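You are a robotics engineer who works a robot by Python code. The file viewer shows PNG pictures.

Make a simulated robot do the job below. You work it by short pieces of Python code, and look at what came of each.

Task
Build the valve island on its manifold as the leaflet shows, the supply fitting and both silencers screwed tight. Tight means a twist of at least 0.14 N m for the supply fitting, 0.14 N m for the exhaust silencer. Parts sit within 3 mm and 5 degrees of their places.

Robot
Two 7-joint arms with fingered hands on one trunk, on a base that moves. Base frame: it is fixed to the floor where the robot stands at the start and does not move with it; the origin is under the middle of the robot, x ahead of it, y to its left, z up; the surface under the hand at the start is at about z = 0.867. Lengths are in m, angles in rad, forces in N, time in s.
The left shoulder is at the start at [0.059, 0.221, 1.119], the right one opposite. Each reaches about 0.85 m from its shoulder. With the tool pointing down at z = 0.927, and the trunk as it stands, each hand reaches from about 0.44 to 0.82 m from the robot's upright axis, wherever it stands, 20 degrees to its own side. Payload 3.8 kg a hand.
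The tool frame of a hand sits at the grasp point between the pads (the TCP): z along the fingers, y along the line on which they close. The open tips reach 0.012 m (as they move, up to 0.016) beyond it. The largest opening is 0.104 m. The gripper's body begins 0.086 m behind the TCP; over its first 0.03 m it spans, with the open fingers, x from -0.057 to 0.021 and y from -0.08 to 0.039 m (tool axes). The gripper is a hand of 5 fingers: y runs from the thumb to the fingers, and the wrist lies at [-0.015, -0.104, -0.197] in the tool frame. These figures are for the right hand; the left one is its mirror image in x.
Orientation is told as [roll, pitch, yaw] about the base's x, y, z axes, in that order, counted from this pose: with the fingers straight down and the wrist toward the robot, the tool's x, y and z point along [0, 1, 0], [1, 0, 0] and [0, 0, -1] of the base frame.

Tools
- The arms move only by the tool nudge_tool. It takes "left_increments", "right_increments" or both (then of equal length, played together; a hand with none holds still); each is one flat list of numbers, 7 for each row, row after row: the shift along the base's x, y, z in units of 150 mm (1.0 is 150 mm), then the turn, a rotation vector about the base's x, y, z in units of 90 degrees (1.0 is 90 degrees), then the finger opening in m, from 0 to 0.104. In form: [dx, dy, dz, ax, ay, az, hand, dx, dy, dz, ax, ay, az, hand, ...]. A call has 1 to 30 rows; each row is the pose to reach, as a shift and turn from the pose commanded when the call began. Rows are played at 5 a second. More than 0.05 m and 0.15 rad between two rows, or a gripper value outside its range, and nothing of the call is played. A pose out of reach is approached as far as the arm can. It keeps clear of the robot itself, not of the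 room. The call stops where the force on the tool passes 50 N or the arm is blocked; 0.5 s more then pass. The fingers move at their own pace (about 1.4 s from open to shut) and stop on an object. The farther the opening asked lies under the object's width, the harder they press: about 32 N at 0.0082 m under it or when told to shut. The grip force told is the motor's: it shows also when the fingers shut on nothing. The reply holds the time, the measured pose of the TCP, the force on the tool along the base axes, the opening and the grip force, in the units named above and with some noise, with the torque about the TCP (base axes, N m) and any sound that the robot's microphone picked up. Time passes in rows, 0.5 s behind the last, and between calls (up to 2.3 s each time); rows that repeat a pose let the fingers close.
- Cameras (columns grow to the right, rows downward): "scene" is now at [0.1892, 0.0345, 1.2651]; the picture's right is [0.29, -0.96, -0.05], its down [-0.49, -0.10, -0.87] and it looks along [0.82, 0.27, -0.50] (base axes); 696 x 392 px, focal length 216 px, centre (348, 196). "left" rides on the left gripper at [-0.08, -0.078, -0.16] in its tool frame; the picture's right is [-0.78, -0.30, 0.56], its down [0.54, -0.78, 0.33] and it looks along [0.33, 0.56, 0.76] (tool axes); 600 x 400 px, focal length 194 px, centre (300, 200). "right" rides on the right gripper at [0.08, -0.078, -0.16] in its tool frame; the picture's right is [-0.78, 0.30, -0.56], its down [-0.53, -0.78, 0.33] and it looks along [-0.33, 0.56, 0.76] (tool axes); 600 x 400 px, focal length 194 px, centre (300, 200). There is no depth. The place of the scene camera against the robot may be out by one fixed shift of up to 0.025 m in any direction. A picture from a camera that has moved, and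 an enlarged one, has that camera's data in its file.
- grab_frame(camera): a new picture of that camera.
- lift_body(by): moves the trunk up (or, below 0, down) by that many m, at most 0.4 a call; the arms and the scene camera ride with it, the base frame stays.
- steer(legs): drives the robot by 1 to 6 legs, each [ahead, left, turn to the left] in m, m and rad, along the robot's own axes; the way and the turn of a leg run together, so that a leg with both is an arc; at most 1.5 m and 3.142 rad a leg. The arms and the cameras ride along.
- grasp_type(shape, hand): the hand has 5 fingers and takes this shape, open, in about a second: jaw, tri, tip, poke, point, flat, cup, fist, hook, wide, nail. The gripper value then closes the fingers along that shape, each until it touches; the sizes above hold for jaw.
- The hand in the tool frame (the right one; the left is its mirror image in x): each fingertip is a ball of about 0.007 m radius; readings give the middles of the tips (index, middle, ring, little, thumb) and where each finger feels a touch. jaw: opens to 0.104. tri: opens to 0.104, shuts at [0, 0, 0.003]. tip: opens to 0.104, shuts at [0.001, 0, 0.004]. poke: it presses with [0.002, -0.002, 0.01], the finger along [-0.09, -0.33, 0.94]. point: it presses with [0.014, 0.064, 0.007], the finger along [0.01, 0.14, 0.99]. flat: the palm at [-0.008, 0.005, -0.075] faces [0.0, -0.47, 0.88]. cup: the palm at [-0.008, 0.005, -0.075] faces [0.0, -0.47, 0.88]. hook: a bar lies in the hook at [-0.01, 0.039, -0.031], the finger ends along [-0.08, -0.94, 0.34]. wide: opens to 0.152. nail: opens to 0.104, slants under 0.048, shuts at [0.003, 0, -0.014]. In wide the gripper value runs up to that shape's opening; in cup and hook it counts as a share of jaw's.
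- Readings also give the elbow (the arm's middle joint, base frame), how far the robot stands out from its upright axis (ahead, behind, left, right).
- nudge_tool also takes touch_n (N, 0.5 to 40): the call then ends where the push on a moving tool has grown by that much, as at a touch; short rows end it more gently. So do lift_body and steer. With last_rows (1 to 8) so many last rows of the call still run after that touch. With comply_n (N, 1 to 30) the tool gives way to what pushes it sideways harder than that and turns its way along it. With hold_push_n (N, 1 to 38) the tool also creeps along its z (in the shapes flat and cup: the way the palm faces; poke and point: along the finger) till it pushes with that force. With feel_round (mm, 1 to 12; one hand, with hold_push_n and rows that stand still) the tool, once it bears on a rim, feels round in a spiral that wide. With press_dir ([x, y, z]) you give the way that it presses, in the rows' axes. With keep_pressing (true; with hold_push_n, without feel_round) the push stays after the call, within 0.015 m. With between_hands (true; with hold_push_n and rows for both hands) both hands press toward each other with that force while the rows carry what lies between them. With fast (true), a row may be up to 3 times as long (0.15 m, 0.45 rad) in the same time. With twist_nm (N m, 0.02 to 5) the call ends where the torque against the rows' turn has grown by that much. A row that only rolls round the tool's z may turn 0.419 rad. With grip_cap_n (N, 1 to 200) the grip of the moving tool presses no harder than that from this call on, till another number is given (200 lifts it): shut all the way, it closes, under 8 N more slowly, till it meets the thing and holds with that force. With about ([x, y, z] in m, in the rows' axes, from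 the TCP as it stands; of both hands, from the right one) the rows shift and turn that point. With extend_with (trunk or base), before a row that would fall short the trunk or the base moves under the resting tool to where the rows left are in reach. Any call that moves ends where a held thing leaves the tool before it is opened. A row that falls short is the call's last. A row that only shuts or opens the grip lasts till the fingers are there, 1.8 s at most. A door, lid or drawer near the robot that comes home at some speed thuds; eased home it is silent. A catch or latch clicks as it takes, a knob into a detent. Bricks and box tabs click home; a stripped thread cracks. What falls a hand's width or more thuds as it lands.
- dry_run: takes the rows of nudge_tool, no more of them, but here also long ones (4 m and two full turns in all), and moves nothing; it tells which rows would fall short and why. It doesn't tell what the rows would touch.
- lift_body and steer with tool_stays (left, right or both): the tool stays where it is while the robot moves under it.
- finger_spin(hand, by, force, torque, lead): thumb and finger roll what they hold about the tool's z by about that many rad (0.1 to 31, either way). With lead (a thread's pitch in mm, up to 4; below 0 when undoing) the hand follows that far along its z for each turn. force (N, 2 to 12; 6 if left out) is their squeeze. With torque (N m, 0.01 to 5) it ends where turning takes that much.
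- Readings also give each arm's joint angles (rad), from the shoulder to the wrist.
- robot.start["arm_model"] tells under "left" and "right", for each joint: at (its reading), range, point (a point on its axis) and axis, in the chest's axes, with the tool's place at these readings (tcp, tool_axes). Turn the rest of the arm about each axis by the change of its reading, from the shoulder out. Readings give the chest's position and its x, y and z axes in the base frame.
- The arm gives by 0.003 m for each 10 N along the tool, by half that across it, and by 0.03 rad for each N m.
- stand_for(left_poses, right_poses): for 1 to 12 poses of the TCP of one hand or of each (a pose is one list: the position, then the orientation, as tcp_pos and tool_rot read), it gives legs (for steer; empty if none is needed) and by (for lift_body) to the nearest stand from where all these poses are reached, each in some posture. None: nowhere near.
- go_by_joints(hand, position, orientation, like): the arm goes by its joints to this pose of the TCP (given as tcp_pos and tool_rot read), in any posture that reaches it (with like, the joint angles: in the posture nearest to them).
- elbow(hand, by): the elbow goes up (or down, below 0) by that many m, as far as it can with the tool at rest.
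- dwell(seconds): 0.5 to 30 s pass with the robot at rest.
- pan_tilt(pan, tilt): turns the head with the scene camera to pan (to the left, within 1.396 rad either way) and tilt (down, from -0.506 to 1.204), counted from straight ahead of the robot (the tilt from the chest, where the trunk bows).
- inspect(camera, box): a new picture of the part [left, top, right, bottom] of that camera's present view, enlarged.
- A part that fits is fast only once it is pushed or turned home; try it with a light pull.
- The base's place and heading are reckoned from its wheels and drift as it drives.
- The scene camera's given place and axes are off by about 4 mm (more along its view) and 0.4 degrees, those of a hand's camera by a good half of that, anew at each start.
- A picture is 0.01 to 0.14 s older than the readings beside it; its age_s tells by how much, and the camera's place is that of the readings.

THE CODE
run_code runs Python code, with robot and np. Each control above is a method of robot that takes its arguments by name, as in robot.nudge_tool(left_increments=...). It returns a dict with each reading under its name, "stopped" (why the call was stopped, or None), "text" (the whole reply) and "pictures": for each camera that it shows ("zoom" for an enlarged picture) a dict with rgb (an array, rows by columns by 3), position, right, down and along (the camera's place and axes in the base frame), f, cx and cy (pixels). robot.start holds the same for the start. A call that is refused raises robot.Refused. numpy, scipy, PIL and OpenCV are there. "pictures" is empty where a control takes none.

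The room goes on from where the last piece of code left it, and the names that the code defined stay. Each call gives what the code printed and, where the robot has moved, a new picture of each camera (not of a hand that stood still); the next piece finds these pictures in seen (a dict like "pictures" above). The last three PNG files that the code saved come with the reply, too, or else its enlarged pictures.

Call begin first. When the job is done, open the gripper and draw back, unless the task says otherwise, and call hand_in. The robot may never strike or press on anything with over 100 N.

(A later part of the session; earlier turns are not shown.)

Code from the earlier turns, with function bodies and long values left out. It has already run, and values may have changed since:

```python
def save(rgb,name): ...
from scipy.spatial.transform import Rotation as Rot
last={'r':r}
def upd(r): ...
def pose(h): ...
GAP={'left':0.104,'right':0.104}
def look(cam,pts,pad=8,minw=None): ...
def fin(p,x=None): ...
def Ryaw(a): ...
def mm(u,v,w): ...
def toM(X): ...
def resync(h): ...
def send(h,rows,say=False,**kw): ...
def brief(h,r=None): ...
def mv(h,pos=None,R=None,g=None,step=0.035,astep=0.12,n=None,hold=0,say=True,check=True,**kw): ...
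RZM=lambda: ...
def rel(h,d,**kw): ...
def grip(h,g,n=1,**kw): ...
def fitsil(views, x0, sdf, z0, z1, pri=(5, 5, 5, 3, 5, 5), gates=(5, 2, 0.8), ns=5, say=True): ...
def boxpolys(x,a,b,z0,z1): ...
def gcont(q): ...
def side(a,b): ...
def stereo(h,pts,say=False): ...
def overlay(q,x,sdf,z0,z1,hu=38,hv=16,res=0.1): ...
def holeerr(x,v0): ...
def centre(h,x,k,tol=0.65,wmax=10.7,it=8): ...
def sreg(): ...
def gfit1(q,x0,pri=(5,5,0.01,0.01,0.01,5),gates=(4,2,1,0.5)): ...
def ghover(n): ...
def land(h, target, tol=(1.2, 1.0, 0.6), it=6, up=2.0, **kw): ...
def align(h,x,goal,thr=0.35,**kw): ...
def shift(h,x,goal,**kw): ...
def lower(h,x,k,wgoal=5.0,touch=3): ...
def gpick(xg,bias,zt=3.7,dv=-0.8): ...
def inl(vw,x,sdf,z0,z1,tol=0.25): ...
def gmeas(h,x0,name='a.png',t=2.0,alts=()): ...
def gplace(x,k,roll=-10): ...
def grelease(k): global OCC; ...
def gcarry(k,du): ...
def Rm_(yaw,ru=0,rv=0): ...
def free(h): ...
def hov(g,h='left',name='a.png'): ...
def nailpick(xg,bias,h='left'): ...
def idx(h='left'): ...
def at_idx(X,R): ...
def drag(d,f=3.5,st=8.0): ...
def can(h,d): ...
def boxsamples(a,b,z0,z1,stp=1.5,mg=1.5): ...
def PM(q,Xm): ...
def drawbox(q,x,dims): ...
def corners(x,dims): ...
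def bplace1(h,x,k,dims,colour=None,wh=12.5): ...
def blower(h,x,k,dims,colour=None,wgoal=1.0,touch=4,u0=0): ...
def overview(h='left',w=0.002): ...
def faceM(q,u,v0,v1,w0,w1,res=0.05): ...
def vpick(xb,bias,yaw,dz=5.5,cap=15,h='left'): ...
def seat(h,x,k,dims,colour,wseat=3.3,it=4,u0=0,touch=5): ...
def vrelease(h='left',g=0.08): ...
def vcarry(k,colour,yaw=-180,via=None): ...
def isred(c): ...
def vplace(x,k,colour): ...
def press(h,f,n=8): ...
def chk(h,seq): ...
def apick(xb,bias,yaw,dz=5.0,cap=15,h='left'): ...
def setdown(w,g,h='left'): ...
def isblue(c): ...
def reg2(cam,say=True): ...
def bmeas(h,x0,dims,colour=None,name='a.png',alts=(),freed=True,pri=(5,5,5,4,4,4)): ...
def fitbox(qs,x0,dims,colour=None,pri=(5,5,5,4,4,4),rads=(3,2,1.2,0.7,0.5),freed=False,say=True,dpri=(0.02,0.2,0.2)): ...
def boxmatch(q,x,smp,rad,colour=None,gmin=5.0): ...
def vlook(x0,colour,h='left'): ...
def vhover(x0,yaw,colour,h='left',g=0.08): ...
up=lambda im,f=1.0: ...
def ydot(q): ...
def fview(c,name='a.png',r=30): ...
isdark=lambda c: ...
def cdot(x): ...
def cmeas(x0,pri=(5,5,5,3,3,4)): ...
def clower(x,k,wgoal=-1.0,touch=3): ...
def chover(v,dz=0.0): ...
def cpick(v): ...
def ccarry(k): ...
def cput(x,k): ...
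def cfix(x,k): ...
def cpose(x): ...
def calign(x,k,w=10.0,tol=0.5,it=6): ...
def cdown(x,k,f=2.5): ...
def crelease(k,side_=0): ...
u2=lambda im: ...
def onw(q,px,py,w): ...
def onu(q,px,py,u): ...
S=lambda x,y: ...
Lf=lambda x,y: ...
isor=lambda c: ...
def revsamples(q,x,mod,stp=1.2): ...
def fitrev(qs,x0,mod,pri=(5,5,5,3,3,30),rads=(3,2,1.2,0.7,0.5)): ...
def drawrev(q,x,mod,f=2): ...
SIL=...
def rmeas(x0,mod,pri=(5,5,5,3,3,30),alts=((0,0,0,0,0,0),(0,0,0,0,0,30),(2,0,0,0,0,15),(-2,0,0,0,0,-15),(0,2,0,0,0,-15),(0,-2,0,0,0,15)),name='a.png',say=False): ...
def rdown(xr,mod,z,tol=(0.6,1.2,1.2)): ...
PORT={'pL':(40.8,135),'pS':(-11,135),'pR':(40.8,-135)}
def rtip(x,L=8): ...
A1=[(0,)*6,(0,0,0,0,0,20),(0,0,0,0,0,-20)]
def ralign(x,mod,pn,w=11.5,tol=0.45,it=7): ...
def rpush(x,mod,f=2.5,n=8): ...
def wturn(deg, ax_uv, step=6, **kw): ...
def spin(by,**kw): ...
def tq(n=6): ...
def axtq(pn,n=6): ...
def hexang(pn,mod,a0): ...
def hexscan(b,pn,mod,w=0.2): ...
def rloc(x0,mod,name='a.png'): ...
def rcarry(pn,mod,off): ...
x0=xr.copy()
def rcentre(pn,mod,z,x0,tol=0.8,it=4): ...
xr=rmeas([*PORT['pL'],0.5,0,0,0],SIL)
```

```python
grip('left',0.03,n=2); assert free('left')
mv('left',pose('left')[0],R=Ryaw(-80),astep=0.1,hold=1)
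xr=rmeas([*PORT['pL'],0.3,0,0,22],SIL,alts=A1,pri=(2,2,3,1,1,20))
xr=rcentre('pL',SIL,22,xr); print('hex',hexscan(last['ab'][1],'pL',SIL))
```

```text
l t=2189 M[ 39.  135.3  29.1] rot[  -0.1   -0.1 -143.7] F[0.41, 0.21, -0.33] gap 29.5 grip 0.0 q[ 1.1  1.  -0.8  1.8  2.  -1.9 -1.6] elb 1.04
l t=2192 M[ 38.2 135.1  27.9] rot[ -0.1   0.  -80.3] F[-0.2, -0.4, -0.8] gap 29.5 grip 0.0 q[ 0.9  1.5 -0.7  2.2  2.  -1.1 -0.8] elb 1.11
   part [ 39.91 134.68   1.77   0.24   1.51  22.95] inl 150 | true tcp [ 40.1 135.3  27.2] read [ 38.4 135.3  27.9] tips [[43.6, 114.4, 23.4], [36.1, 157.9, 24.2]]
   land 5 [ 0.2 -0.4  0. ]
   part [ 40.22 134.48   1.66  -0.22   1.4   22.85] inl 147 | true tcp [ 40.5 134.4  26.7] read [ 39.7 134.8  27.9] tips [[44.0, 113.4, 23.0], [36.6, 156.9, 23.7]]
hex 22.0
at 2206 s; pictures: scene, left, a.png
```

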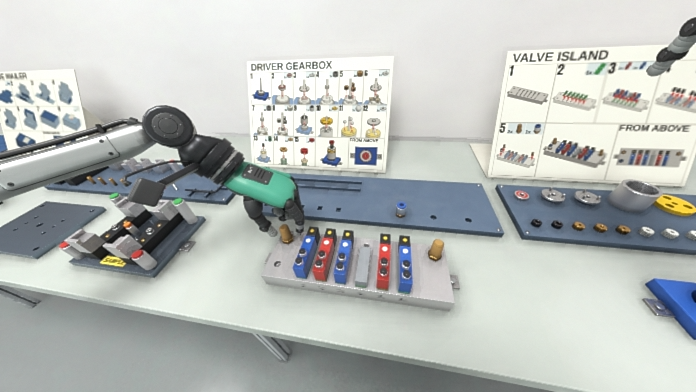

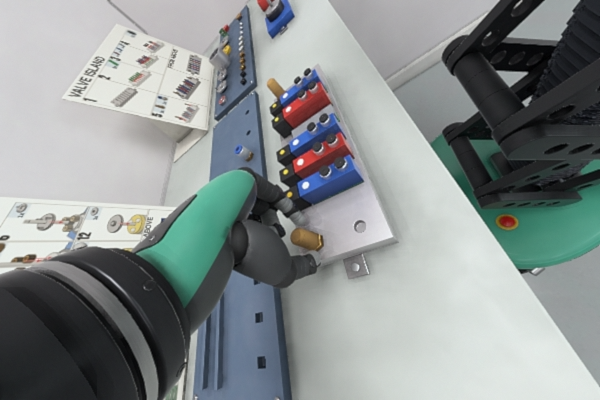

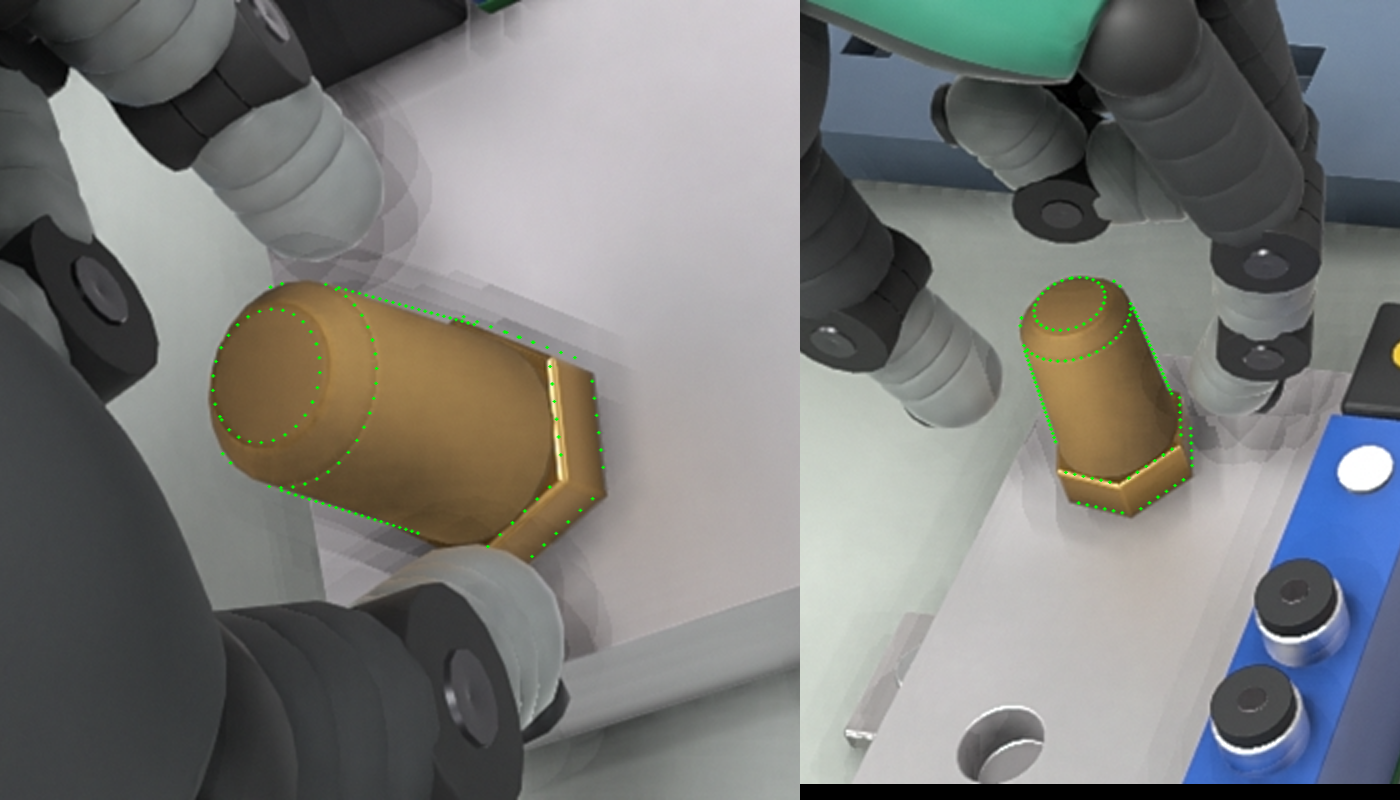

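```python
def hexnow(pn,mod):
    xs=reg2('scene',say=False); b=fin(look('scene',corners([*PORT[pn],-8,0,0,0],[14,14,50]),pad=4),xs); a=hexscan(b,pn,mod); last['hb']=(b,np.array([*PORT[pn],0.2,0,0,a])); return a
def tighten(pn,mod,nmax=8,goal=0.195):
    t=axtq(pn)
    for i in range(nmax):
        last['tp']=(pose('left')[0]+last['bias'],pose('left')[1])
        deg=float(np.clip((goal+0.015-t)/0.014,1.5,6))
        r=wturn(-deg,PORT[pn],step=min(2,deg/2),twist_nm=0.12); t=axtq(pn,8); print('   step %.1f hex %.0f'%(deg,hexnow(pn,mod)))
        if t>goal or 'heard' in r['text']: break
    save(drawrev(*last['hb'],mod),'a.png'); return t
T0,F0,sd=tq(12); print('base',np.round(T0,3),np.round(F0,2))
last['bias']=last['tp'][0]-pose('left')[0]
grip('left',0.0,n=8,grip_cap_n=25)
t=tighten('pL',SIL,nmax=7)
```

```text
base [-0.004  0.     0.002] [-0.    0.03 -0.1 ]
l t=2217 M[ 39.9 135.1  27.6] rot[ -0.1   0.  -80.4] F[0.09, 0.52, 0.21] gap 11.7 grip 24.6 q[ 0.9  1.5 -0.7  2.2  2.  -1.1 -0.8] elb 1.11 | left_touch: [[-0.0011, 0.0092, 0.0036], -, -, -, [-0.0014, -0.0097, 0.0035]]
   twist 0.006 (at tcp 0.006) F [0.4 1.5 0.1] grip 25.0 tips [[-0.9, 11.5, 4.9], [-1.2, -12.9, 2.9]]
l t=2221 M[ 39.8 134.3  28.3] rot[ -0.1  -0.2 -86. ] F[2.95, -0.12, 0.63] gap 10.8 grip 24.5 q[ 0.9  1.5 -0.7  2.1  2.  -1.2 -0.9] elb 1.10 | left_touch: [[-0.0007, 0.0087, 0.0037], -, -, -, [-0.0021, -0.0082, 0.002]]
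   torque [-0.04, -0.04, 0.07]
   twist 0.063 (at tcp 0.060) F [ 3.  -0.8  0. ] grip 24.6 tips [[-0.9, 12.3, 3.1], [-1.6, -13.5, 3.2]]
   step 6.0 hex 22
l t=2230 M[ 38.8 134.6  27.8] rot[ -0.2  -0.3 -91.9] F[-1.08, -2.05, -0.08] gap 10.8 grip 24.7 q[ 0.9  1.4 -0.7  2.1  2.  -1.3 -1. ] elb 1.09 | left_touch: [[0.0004, 0.0097, 0.0047], -, -, -, [-0.0003, -0.0079, 0.0032]]
   torque [-0.03, 0.02, 0.01]
   twist 0.077 (at tcp 0.076) F [-1.6 -2.4  0. ] grip 25.2 tips [[-0.9, 12.3, 3.1], [-0.8, -13.1, 2.4]]
   step 6.0 hex 22
l t=2240 M[ 39.1 134.2  27.7] rot[ -0.3  -0.1 -98.1] F[-2.48, -0.77, 0.02] gap 11.2 grip 25.4 q[ 0.9  1.4 -0.7  2.   2.  -1.4 -1. ] elb 1.07 | left_touch: [[0.0004, 0.0094, 0.0042], -, -, -, [-0.0014, -0.0074, 0.0032]]
   torque [-0.05, -0.01, 0.12]
   twist 0.115 (at tcp 0.119) F [-3.5 -1.2  0.2] grip 24.6 tips [[-1.4, 12.3, 4.1], [-1.4, -13.1, 2.8]]
   step 6.0 hex 22
l t=2248 M[ 39.  134.6  28.7] rot[  -0.5   -0.1 -103.8] F[-4.12, -1.1, 0.14] gap 11.7 grip 24.7 q[ 1.   1.3 -0.7  2.   2.  -1.4 -1.1] elb 1.07 | left_touch: [[-0.0013, 0.0079, 0.003], -, -, -, [0.0, -0.0078, 0.0033]]
   torque [0.01, 0.0, 0.16]
   twist 0.158 (at tcp 0.160) F [-3.9 -1.1  0. ] grip 25.2 tips [[-1.7, 11.9, 3.0], [-0.8, -13.1, 3.4]]
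   step 6.0 hex 17
l t=2257 M[ 38.9 134.8  28.7] rot[  -0.2    0.1 -107.7] F[-3.23, -1.21, 0.05] gap 11.7 grip 25.2 q[ 1.   1.3 -0.7  2.   2.  -1.5 -1.2] elb 1.06 | left_touch: [[-0.0012, 0.0083, 0.0027], -, -, -, [0.0001, -0.0079, 0.0031]]
   torque [-0.02, 0.03, 0.15]
   twist 0.150 (at tcp 0.151) F [-3.7 -1.2  0. ] grip 25.2 tips [[-1.2, 11.8, 3.4], [-0.8, -13.1, 3.4]]
   step 3.7 hex 15
l t=2267 M[ 38.7 135.1  28.6] rot[  -0.2   -0.1 -112.1] F[-5.37, -2.03, 0.22] gap 11.3 grip 24.9 q[ 1.   1.3 -0.7  1.9  2.  -1.5 -1.2] elb 1.06 | left_touch: [[0.0005, 0.0079, 0.0023], -, -, -, [0.0004, -0.0077, 0.0036]]
   torque [-0.01, 0.03, 0.21]
   twist 0.188 (at tcp 0.189) F [-5.5 -1.6  0.1] grip 25.1 tips [[-1.2, 11.8, 3.4], [-0.8, -13.1, 3.4]]
   step 4.3 hex 13
l t=2276 M[ 31.8 139.8  28. ] rot[  -1.    -0.2 -113.5] F[-13.01, 4.21, 0.45] gap 10.0 grip 25.3 q[ 1.   1.3 -0.7  1.9  2.  -1.6 -1.2] elb 1.06 | left_touch: [[0.0006, 0.0061, 0.0059], -, -, -, [0.0047, -0.0067, 0.0017]]
   torque [-0.07, 0.11, 0.02]
   twist -0.107 (at tcp -0.114) F [-16.8   5.6   0.2] grip 24.5 tips [[-2.2, 7.1, 2.0], [3.5, -11.5, 2.3]]
   step 1.6 hex 12
at 2282 s; pictures: scene, left, a.png
```

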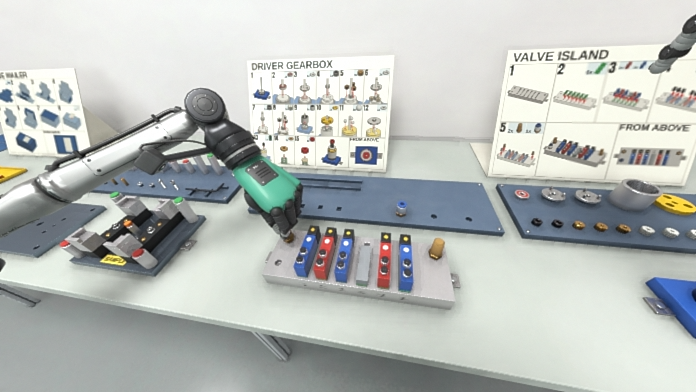

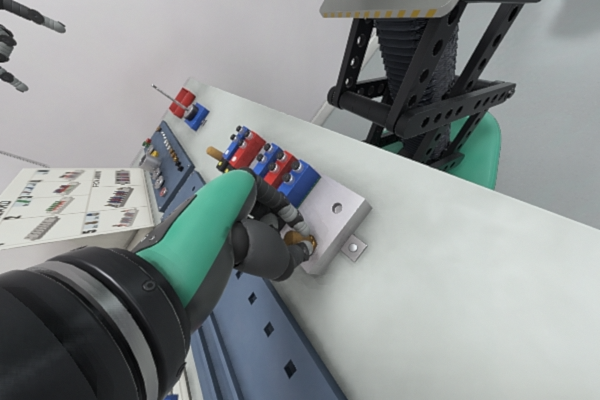

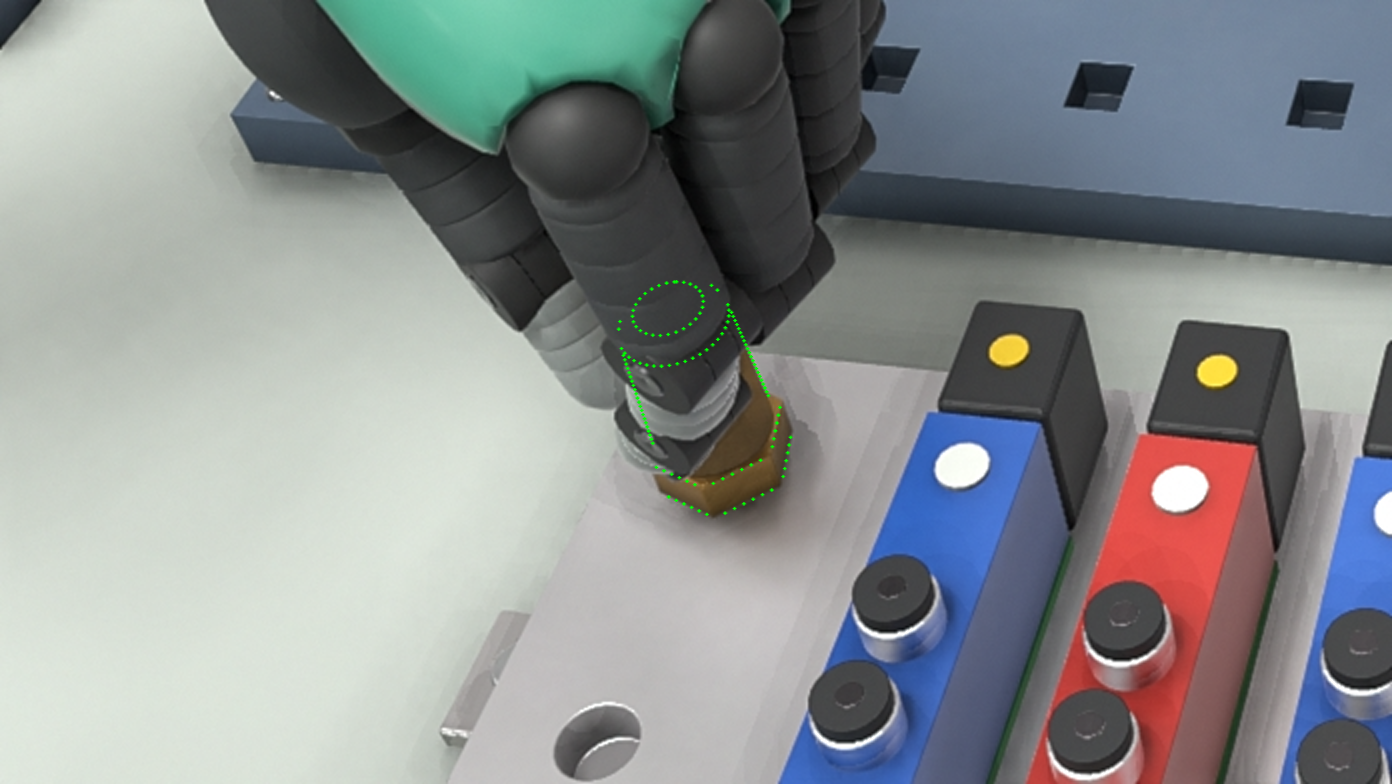

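```python
grip('left',0.036,n=3,grip_cap_n=25); resync('left'); print(free('left'))
xr=rmeas([*PORT['pL'],1,0,0,12],SIL,alts=A1,pri=(2,2,3,1,1,20)); print('hex',hexscan(last['ab'][1],'pL',SIL)); brief('left')
```

```text
l t=2287 M[ 31.1 142.4  25.2] rot[  -1.5   -0.3 -114.3] F[-0.47, 0.47, 0.15] gap 35.4 grip 0.2 q[ 1.   1.3 -0.7  1.9  2.1 -1.6 -1.2] elb 1.06
True
   part [ 40.76 134.77  -0.04   0.17   0.02  10.67] inl 91 | true tcp [ 30.8 141.9  23.7] read [ 31.1 142.4  25.2] tips [[20.0, 119.2, 19.7], [41.1, 166.2, 20.8]]
hex 17.0
l t=2287 M[ 31.1 142.4  25.2] rot[  -1.5   -0.2 -114.2] F[-0.05, 0.09, -0.25] gap 35.4 grip 0.1 q[ 1.   1.3 -0.7  1.9  2.1 -1.6 -1.2] elb 1.06
at 2290 s; pictures: scene, left, a.png
```

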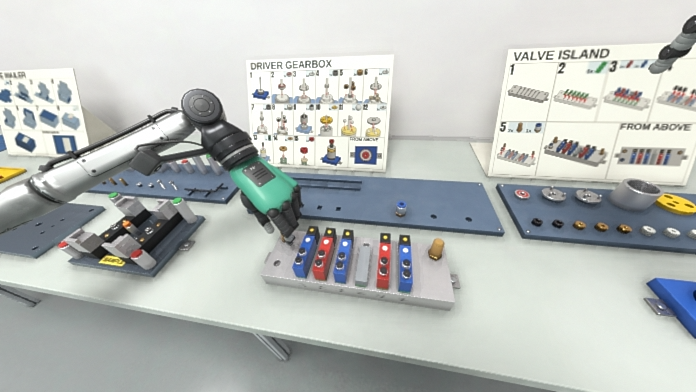

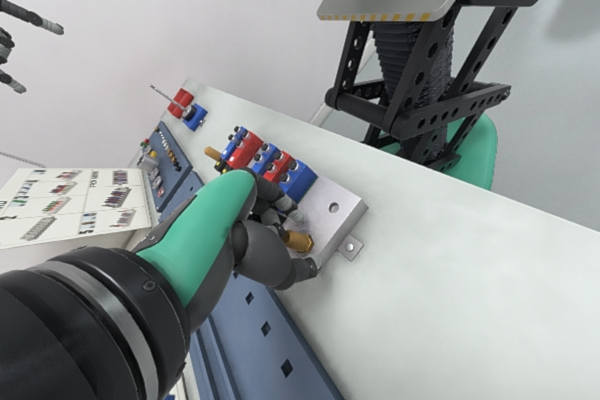

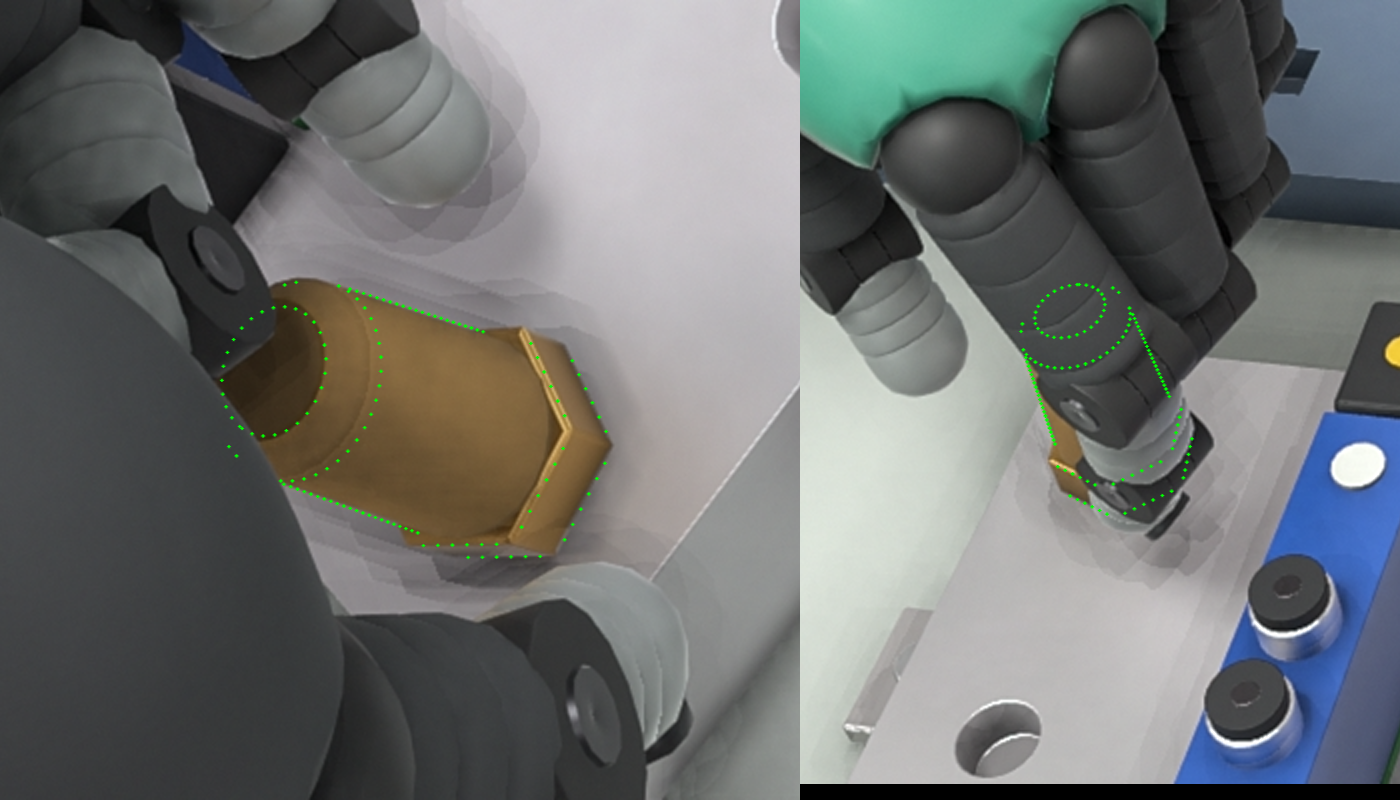

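```python
rel('left',(8,-6,4),step=0.003,touch_n=4,say=False)
mv('left',mm(40,135,50),step=0.006,say=False); mv('left',mm(40,135,55),R=Ryaw(-85),astep=0.08)
upd(robot.elbow(hand='left',by=0.03)); resync('left'); brief('left')
GAP['left']=0.03; mv('left',mm(40.3,135.3,30),R=Ryaw(-85),step=0.005,hold=1)
xr=rmeas([*PORT['pL'],0.3,0,0,11],SIL,alts=A1,pri=(2,2,3,1,1,20))
xr=rcentre('pL',SIL,22,np.r_[xr[:2],0.5,0,0,11]); print('hex',hexscan(last['ab'][1],'pL',SIL))
```

```text
l t=2297 M[ 38.7 135.6  54. ] rot[ -0.1   0.2 -84.8] F[-0.3, 0.0, -0.3] gap 35.4 grip 0.1 q[ 0.9  1.5 -0.7  2.1  2.  -1.2 -0.8] elb 1.10
l t=2299 M[ 38.8 135.7  53.6] rot[ -0.1   0.3 -85. ] F[0.5, -0.1, -0.5] gap 35.4 grip 0.0 q[ 1.7  1.5 -1.5  2.1  2.1 -1.2 -0.8] elb 1.12
l t=2301 M[ 42.  136.7  32. ] rot[  0.3   0.  -84.9] F[0.5, -0.5, -0.1] gap 28.7 grip 0.1 q[ 1.6  1.5 -1.5  2.1  2.  -1.1 -0.9] elb 1.13
   part [ 40.22 134.99   1.63   0.05   1.14   6.75] inl 148 | true tcp [ 43.1 136.2  31.1] read [ 42.1 136.7  32.3] tips [[45.2, 115.8, 27.1], [40.4, 159.4, 27.7]]
   land 1 [-0.1 -0.3  0.5]
   part [ 40.09 134.88   1.68   0.02   1.29   6.23] inl 142 | true tcp [ 41.  135.3  27.1] read [ 40.1 135.3  27.6] tips [[43.0, 114.9, 23.2], [38.3, 158.4, 23.7]]
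hex 11.0
at 2312 s; pictures: scene, left, a.png
```

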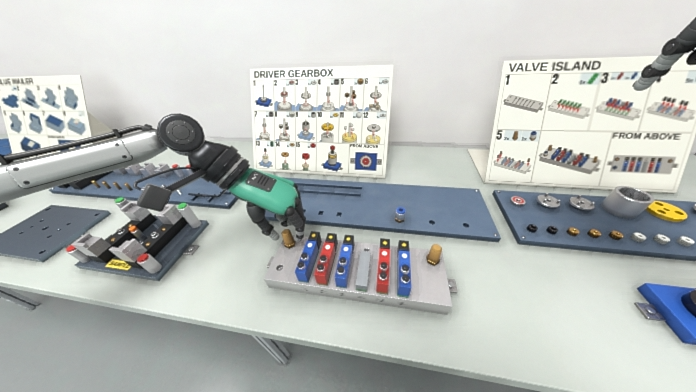

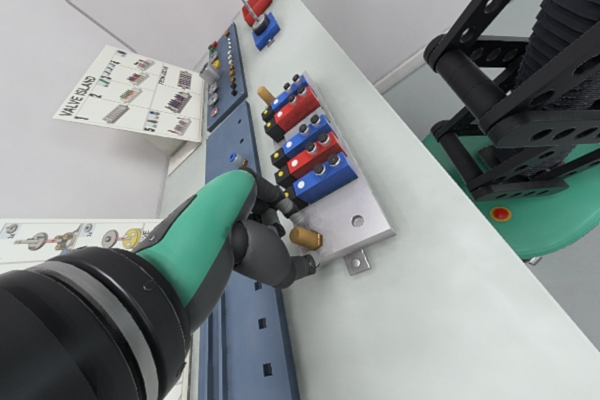

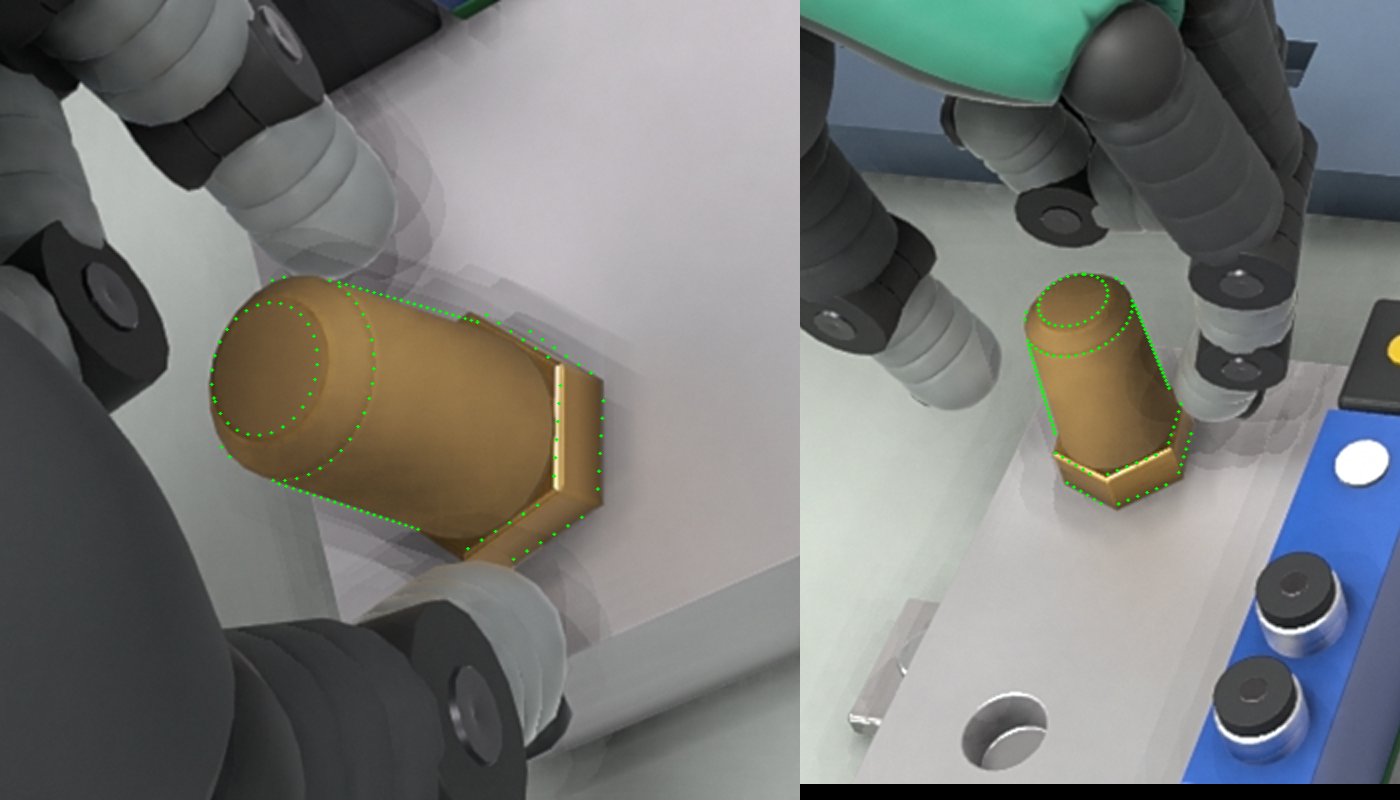

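```python
T0,F0,sd=tq(10); print('base',np.round(T0,3),np.round(F0,2))
last['bias']=last['tp'][0]-pose('left')[0]
grip('left',0.0,n=8,grip_cap_n=25); axtq('pL',4)
last['tp']=(pose('left')[0]+last['bias'],pose('left')[1])
r=wturn(-24,PORT['pL'],step=1.5,twist_nm=0.19); t=axtq('pL',8); print('hex',hexnow('pL',SIL)); save(drawrev(*last['hb'],SIL),'a.png')
```

```text
base [0.005 0.006 0.001] [-0.15 -0.1   0.03]
l t=2322 M[ 40.1 134.8  27.4] rot[  0.3  -0.2 -84.8] F[-0.1, -0.89, 0.11] gap 10.7 grip 25.3 q[ 1.6  1.5 -1.5  2.1  2.  -1.1 -0.9] elb 1.13 | left_touch: [[0.0001, 0.009, 0.0039], -, -, -, [-0.0003, -0.0078, 0.0032]]
   twist 0.029 (at tcp 0.029) F [ 0.1 -1.5 -0. ] grip 24.8 tips [[-1.3, 12.7, 3.6], [-0.2, -13.1, 2.0]]
l t=2329 M[ 38.3 135.8  27.5] rot[   0.1   -0.2 -109.1] F[-2.77, -1.05, 0.0] gap 10.2 grip 24.7 q[ 1.6  1.4 -1.5  2.   2.2 -1.3 -1.3] elb 1.12 | left_touch: [[0.0, 0.0089, 0.0037], -, -, -, [0.0, -0.0084, 0.002]]
   torque [-0.06, 0.04, 0.14]
   twist 0.141 (at tcp 0.138) F [-3.4 -0.6  0. ] grip 25.0 tips [[-1.2, 11.6, 4.3], [-0.8, -12.6, 1.9]]
hex 11.0
at 2335 s; pictures: scene, left, a.png
```

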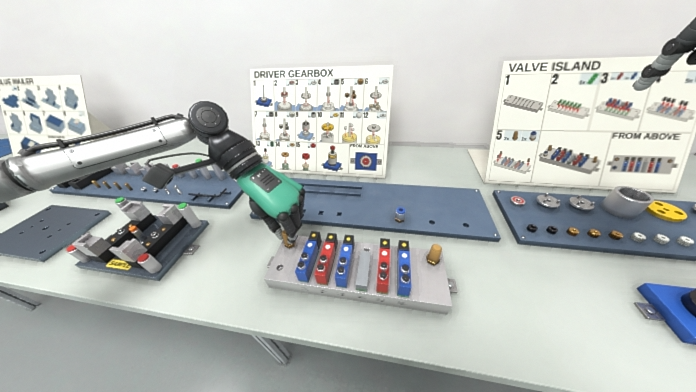

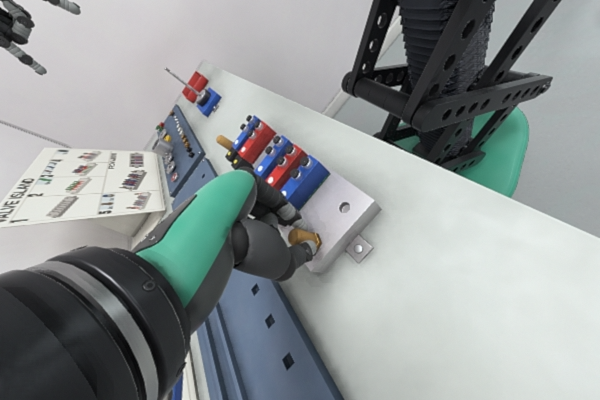

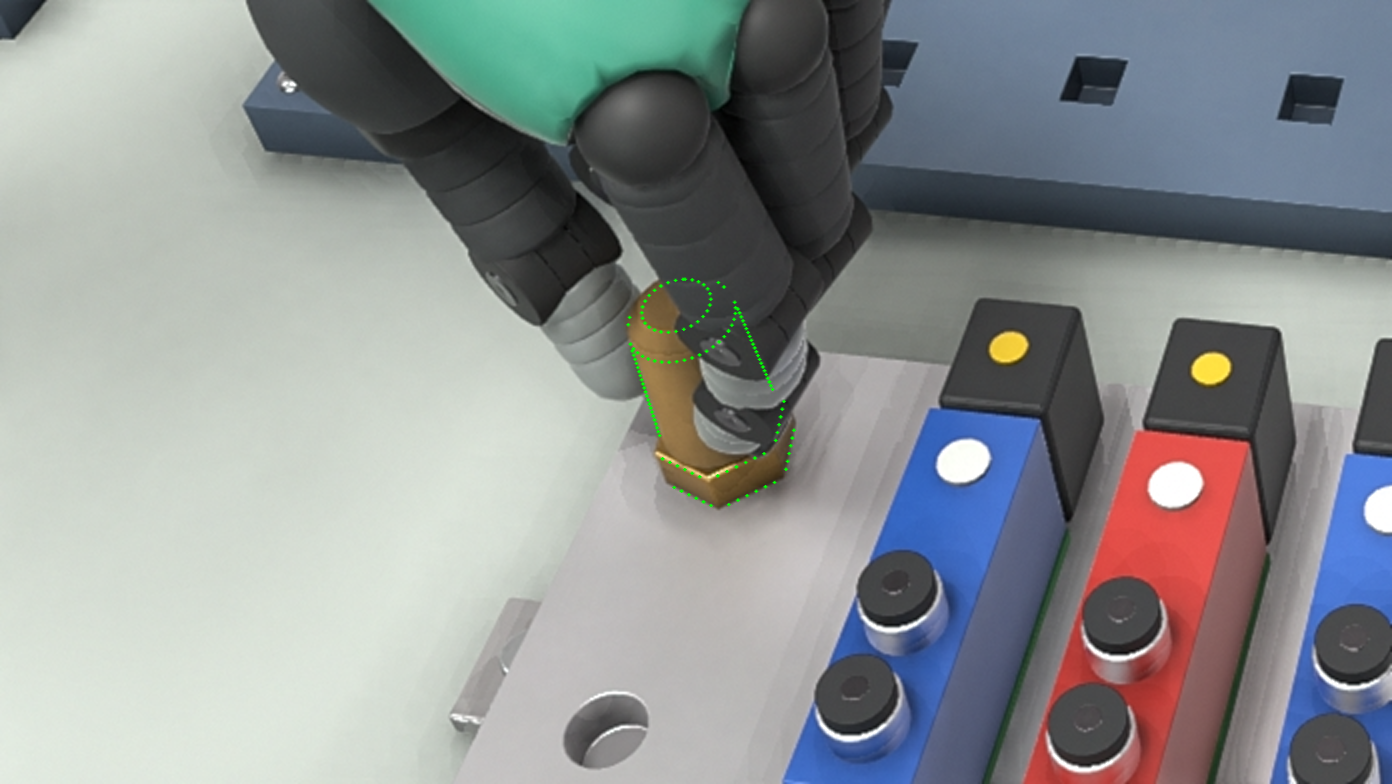

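```python
def wturn2(deg,pn,sh=(0,0),step=1.5,**kw):
    c=mm(*PORT[pn],0); p=pose('left')[0]+last['bias']; arm=p-c; arm[2]=0; n=int(np.ceil(abs(deg)/step)); rows=[]; s_=RZM()@np.array([sh[0],sh[1],0])/1000
    for i in range(1,n+1):
        a=np.deg2rad(deg)*i/n; d=Rot.from_rotvec([0,0,a]).as_matrix()@arm-arm+s_*min(1,2*i/n)
        rows.append(list(d/0.15)+[0,0,a/(np.pi/2),GAP['left']])
    r=send('left',rows+[rows[-1]]*2,say=True,**kw); return r
r=wturn2(-12,'pL',sh=(1.2,0),twist_nm=0.08); t=axtq('pL',8); print('hex',hexnow('pL',SIL)); save(drawrev(*last['hb'],SIL),'a.png')
```

```text
l t=2339 M[ 33.4 139.   27.4] rot[  -0.2   -0.6 -121.3] F[-13.82, 8.1, 0.17] gap 8.5 grip 24.8 q[ 1.6  1.3 -1.4  1.9  2.2 -1.5 -1.4] elb 1.12 | left_touch: [[0.0007, 0.0057, 0.0061], -, -, -, [0.0023, -0.0055, 0.0021]]
   twist -0.051 (at tcp -0.034) F [-13.    8.2   0.1] grip 25.4 tips [[-3.3, 7.1, 3.3], [0.1, -10.6, 1.3]]
hex 11.0
at 2345 s; pictures: scene, left, a.png
```

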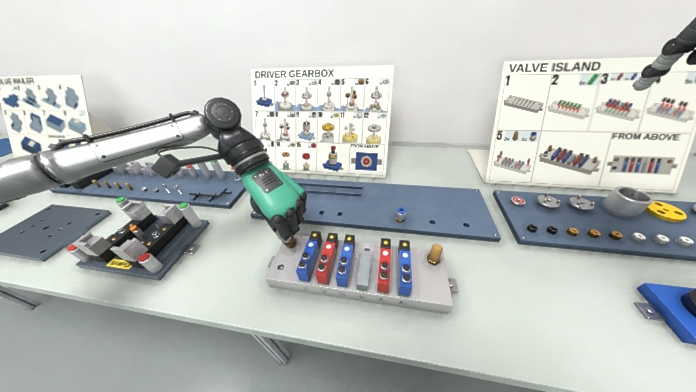

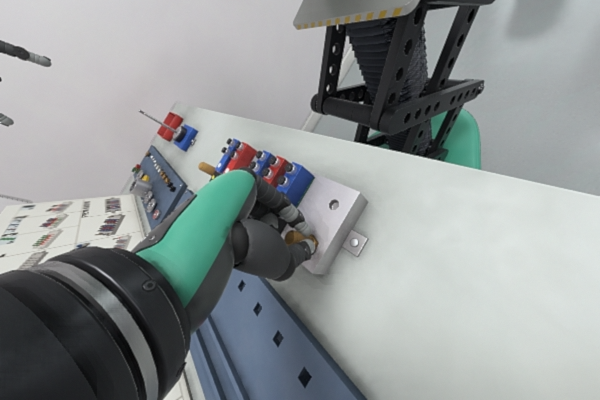

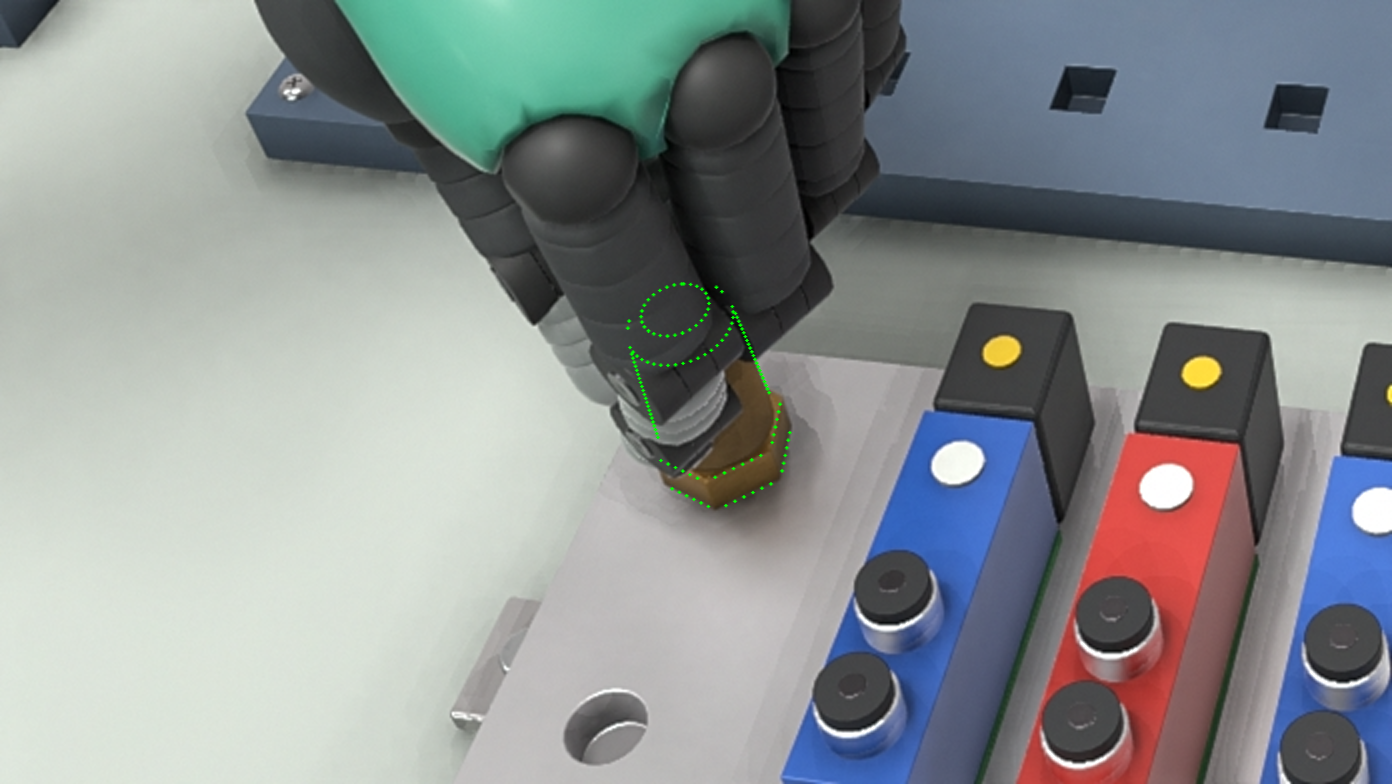

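```python
grip('left',0.036,n=3); resync('left'); assert free('left')
p=toM(pose('left')[0]); mv('left',mm(40.3,135.3,p[2]+3),step=0.003,touch_n=4,say=False)
mv('left',mm(40.3,135.3,31),R=Ryaw(-75),g=0.03,astep=0.08,hold=1)
xr=rmeas([*PORT['pL'],0.3,0,0,11],SIL,alts=A1,pri=(2,2,3,1,1,20))
def rcentre2(pn,mod,z,x0,dx=0.0,it=5,tol=0.6):
    x=x0
    for i in range(it):
        tp=last['tp']; cur=tp[0]+tp[1]@np.array([-0.0005-dx/1000,0,0.0034]); e=mm(*PORT[pn],z)-cur; el=tp[1].T@e*1000
        print('   err tool',np.round(el,2))
        if abs(el[0])<tol and abs(el[1])<1.3 and abs(el[2])<2.5: break
        tgt=pose('left')[0]+e; mv('left',tgt,step=0.004,touch_n=3,say=False); land('left',tgt,tol=(0.6,0.8,1.5),touch_n=3,it=4)
        x=rmeas(np.r_[PORT[pn],x0[2],0,0,x0[5]],mod,alts=A1[:1],pri=(2,2,3,1,1,20))
    last['bias']=last['tp'][0]-pose('left')[0]; return x
xr=rcentre2('pL',SIL,20,np.r_[PORT['pL'],0.5,0,0,11],dx=0.7)
```

```text
l t=2349 M[ 35.9 137.8  27.1] rot[  -0.2   -0.6 -121.3] F[-3.71, 3.34, -0.18] gap 37.0 grip 0.0 q[ 1.6  1.3 -1.4  1.9  2.2 -1.5 -1.4] elb 1.12
l t=2353 M[ 42.2 133.9  31. ] rot[  0.6   0.6 -75. ] F[0.1, -0.6, -0.8] gap 28.0 grip 0.2 q[ 1.5  1.5 -1.4  2.2  1.9 -1.  -0.7] elb 1.13
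   part [ 40.05 135.06   1.59   0.45   1.39  10.65] inl 140 | true tcp [ 43.5 133.8  31.1] read [ 42.  133.9  31. ] tips [[48.8, 113.8, 27.2], [37.5, 155.2, 28.9]]
   err tool [-1.22 -1.7   7.71]
   land 1 [ 0.3 -0.3  0.8]
   part [ 40.07 135.02   1.56   0.33   1.46   9.75] inl 144 | true tcp [ 42.7 134.8  22.8] read [ 40.6 135.2  24. ] tips [[48.2, 114.9, 19.0], [36.4, 156.2, 20.7]]
   err tool [-0.62 -0.63 -0.55]
   land 3 [1.  0.1 1.6]
   part [ 40.1  135.12   1.53   0.56   1.41   9.98] inl 149 | true tcp [ 41.2 135.4  24.1] read [ 40.9 135.8  26. ] tips [[46.6, 115.4, 20.2], [34.9, 156.7, 22.0]]
   err tool [0.7  0.3  0.73]
   land 3 [-0.   1.1  1.7]
   part [ 40.1  135.09   1.52   0.45   1.45  10.32] inl 140 | true tcp [ 43.7 136.7  25.3] read [ 42.  136.5  26.6] tips [[49.1, 116.8, 21.4], [37.4, 158.1, 23.2]]
   err tool [-2.09  0.99  1.89]
   land 3 [-0.2  0.4 -0.3]
   part [ 39.93 134.86   1.8    0.25   1.36   9.63] inl 145 | true tcp [ 41.8 134.5  23.5] read [ 40.1 135.4  24.4] tips [[47.2, 114.6, 19.6], [35.5, 155.8, 21.3]]
   err tool [ 0.35 -0.7   0.08]
at 2389 s; pictures: scene, left, a.png
```

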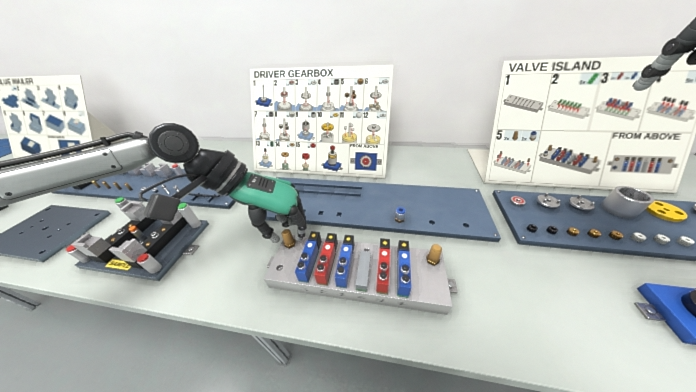

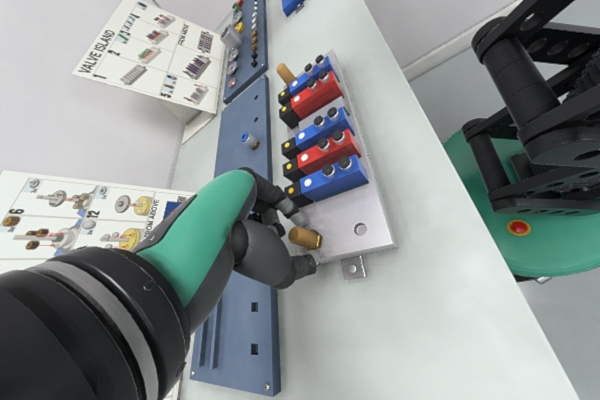

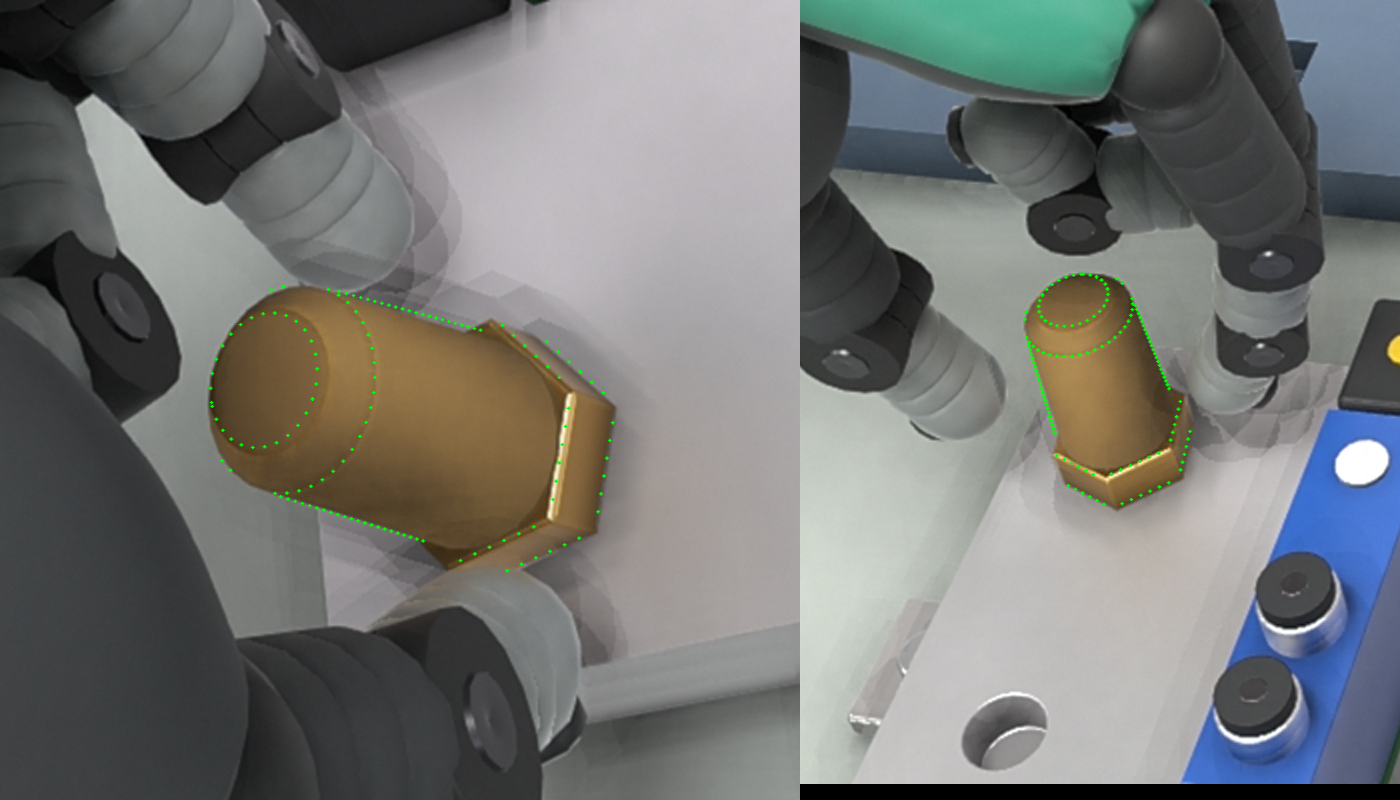

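```python
T0,F0,sd=tq(10); print('base',np.round(T0,3),np.round(F0,2))
grip('left',0.0,n=8,grip_cap_n=32); axtq('pL',3)
r=wturn2(-22,'pL',step=2.5,twist_nm=0.19); t=axtq('pL',8); print('hex',hexnow('pL',SIL)); save(drawrev(*last['hb'],SIL),'a.png')
```

```text
base [ 0.01  -0.001 -0.014] [-0.   -0.   -0.04]
l t=2400 M[ 38.9 134.4  24.1] rot[  0.6   0.6 -74.7] F[-1.05, -1.04, 0.11] gap 10.3 grip 31.8 q[ 1.5  1.6 -1.4  2.2  1.9 -1.  -0.7] elb 1.13 | left_touch: [[-0.0004, 0.0086, 0.0036], -, -, -, [0.0001, -0.0079, 0.0028]]
   twist -0.006 (at tcp -0.003) F [-2.2 -1.5  0.1] grip 32.4 tips [[-1.0, 11.6, 4.1], [-0.8, -13.2, 2.5]]
l t=2404 M[ 36.3 135.4  24.3] rot[  0.3   0.4 -96.8] F[-7.21, -0.67, 0.73] gap 9.7 grip 32.4 q[ 1.5  1.4 -1.4  2.   2.1 -1.2 -1.1] elb 1.12 | left_touch: [[-0.0003, 0.0077, 0.004], -, -, -, [0.0005, -0.007, 0.0013]]
   twist 0.040 (at tcp 0.043) F [-7.  -1.2  0.9] grip 31.8 tips [[-2.3, 10.6, 4.2], [-1.7, -11.4, 2.6]]
hex 10.0
at 2410 s; pictures: scene, left, a.png
```

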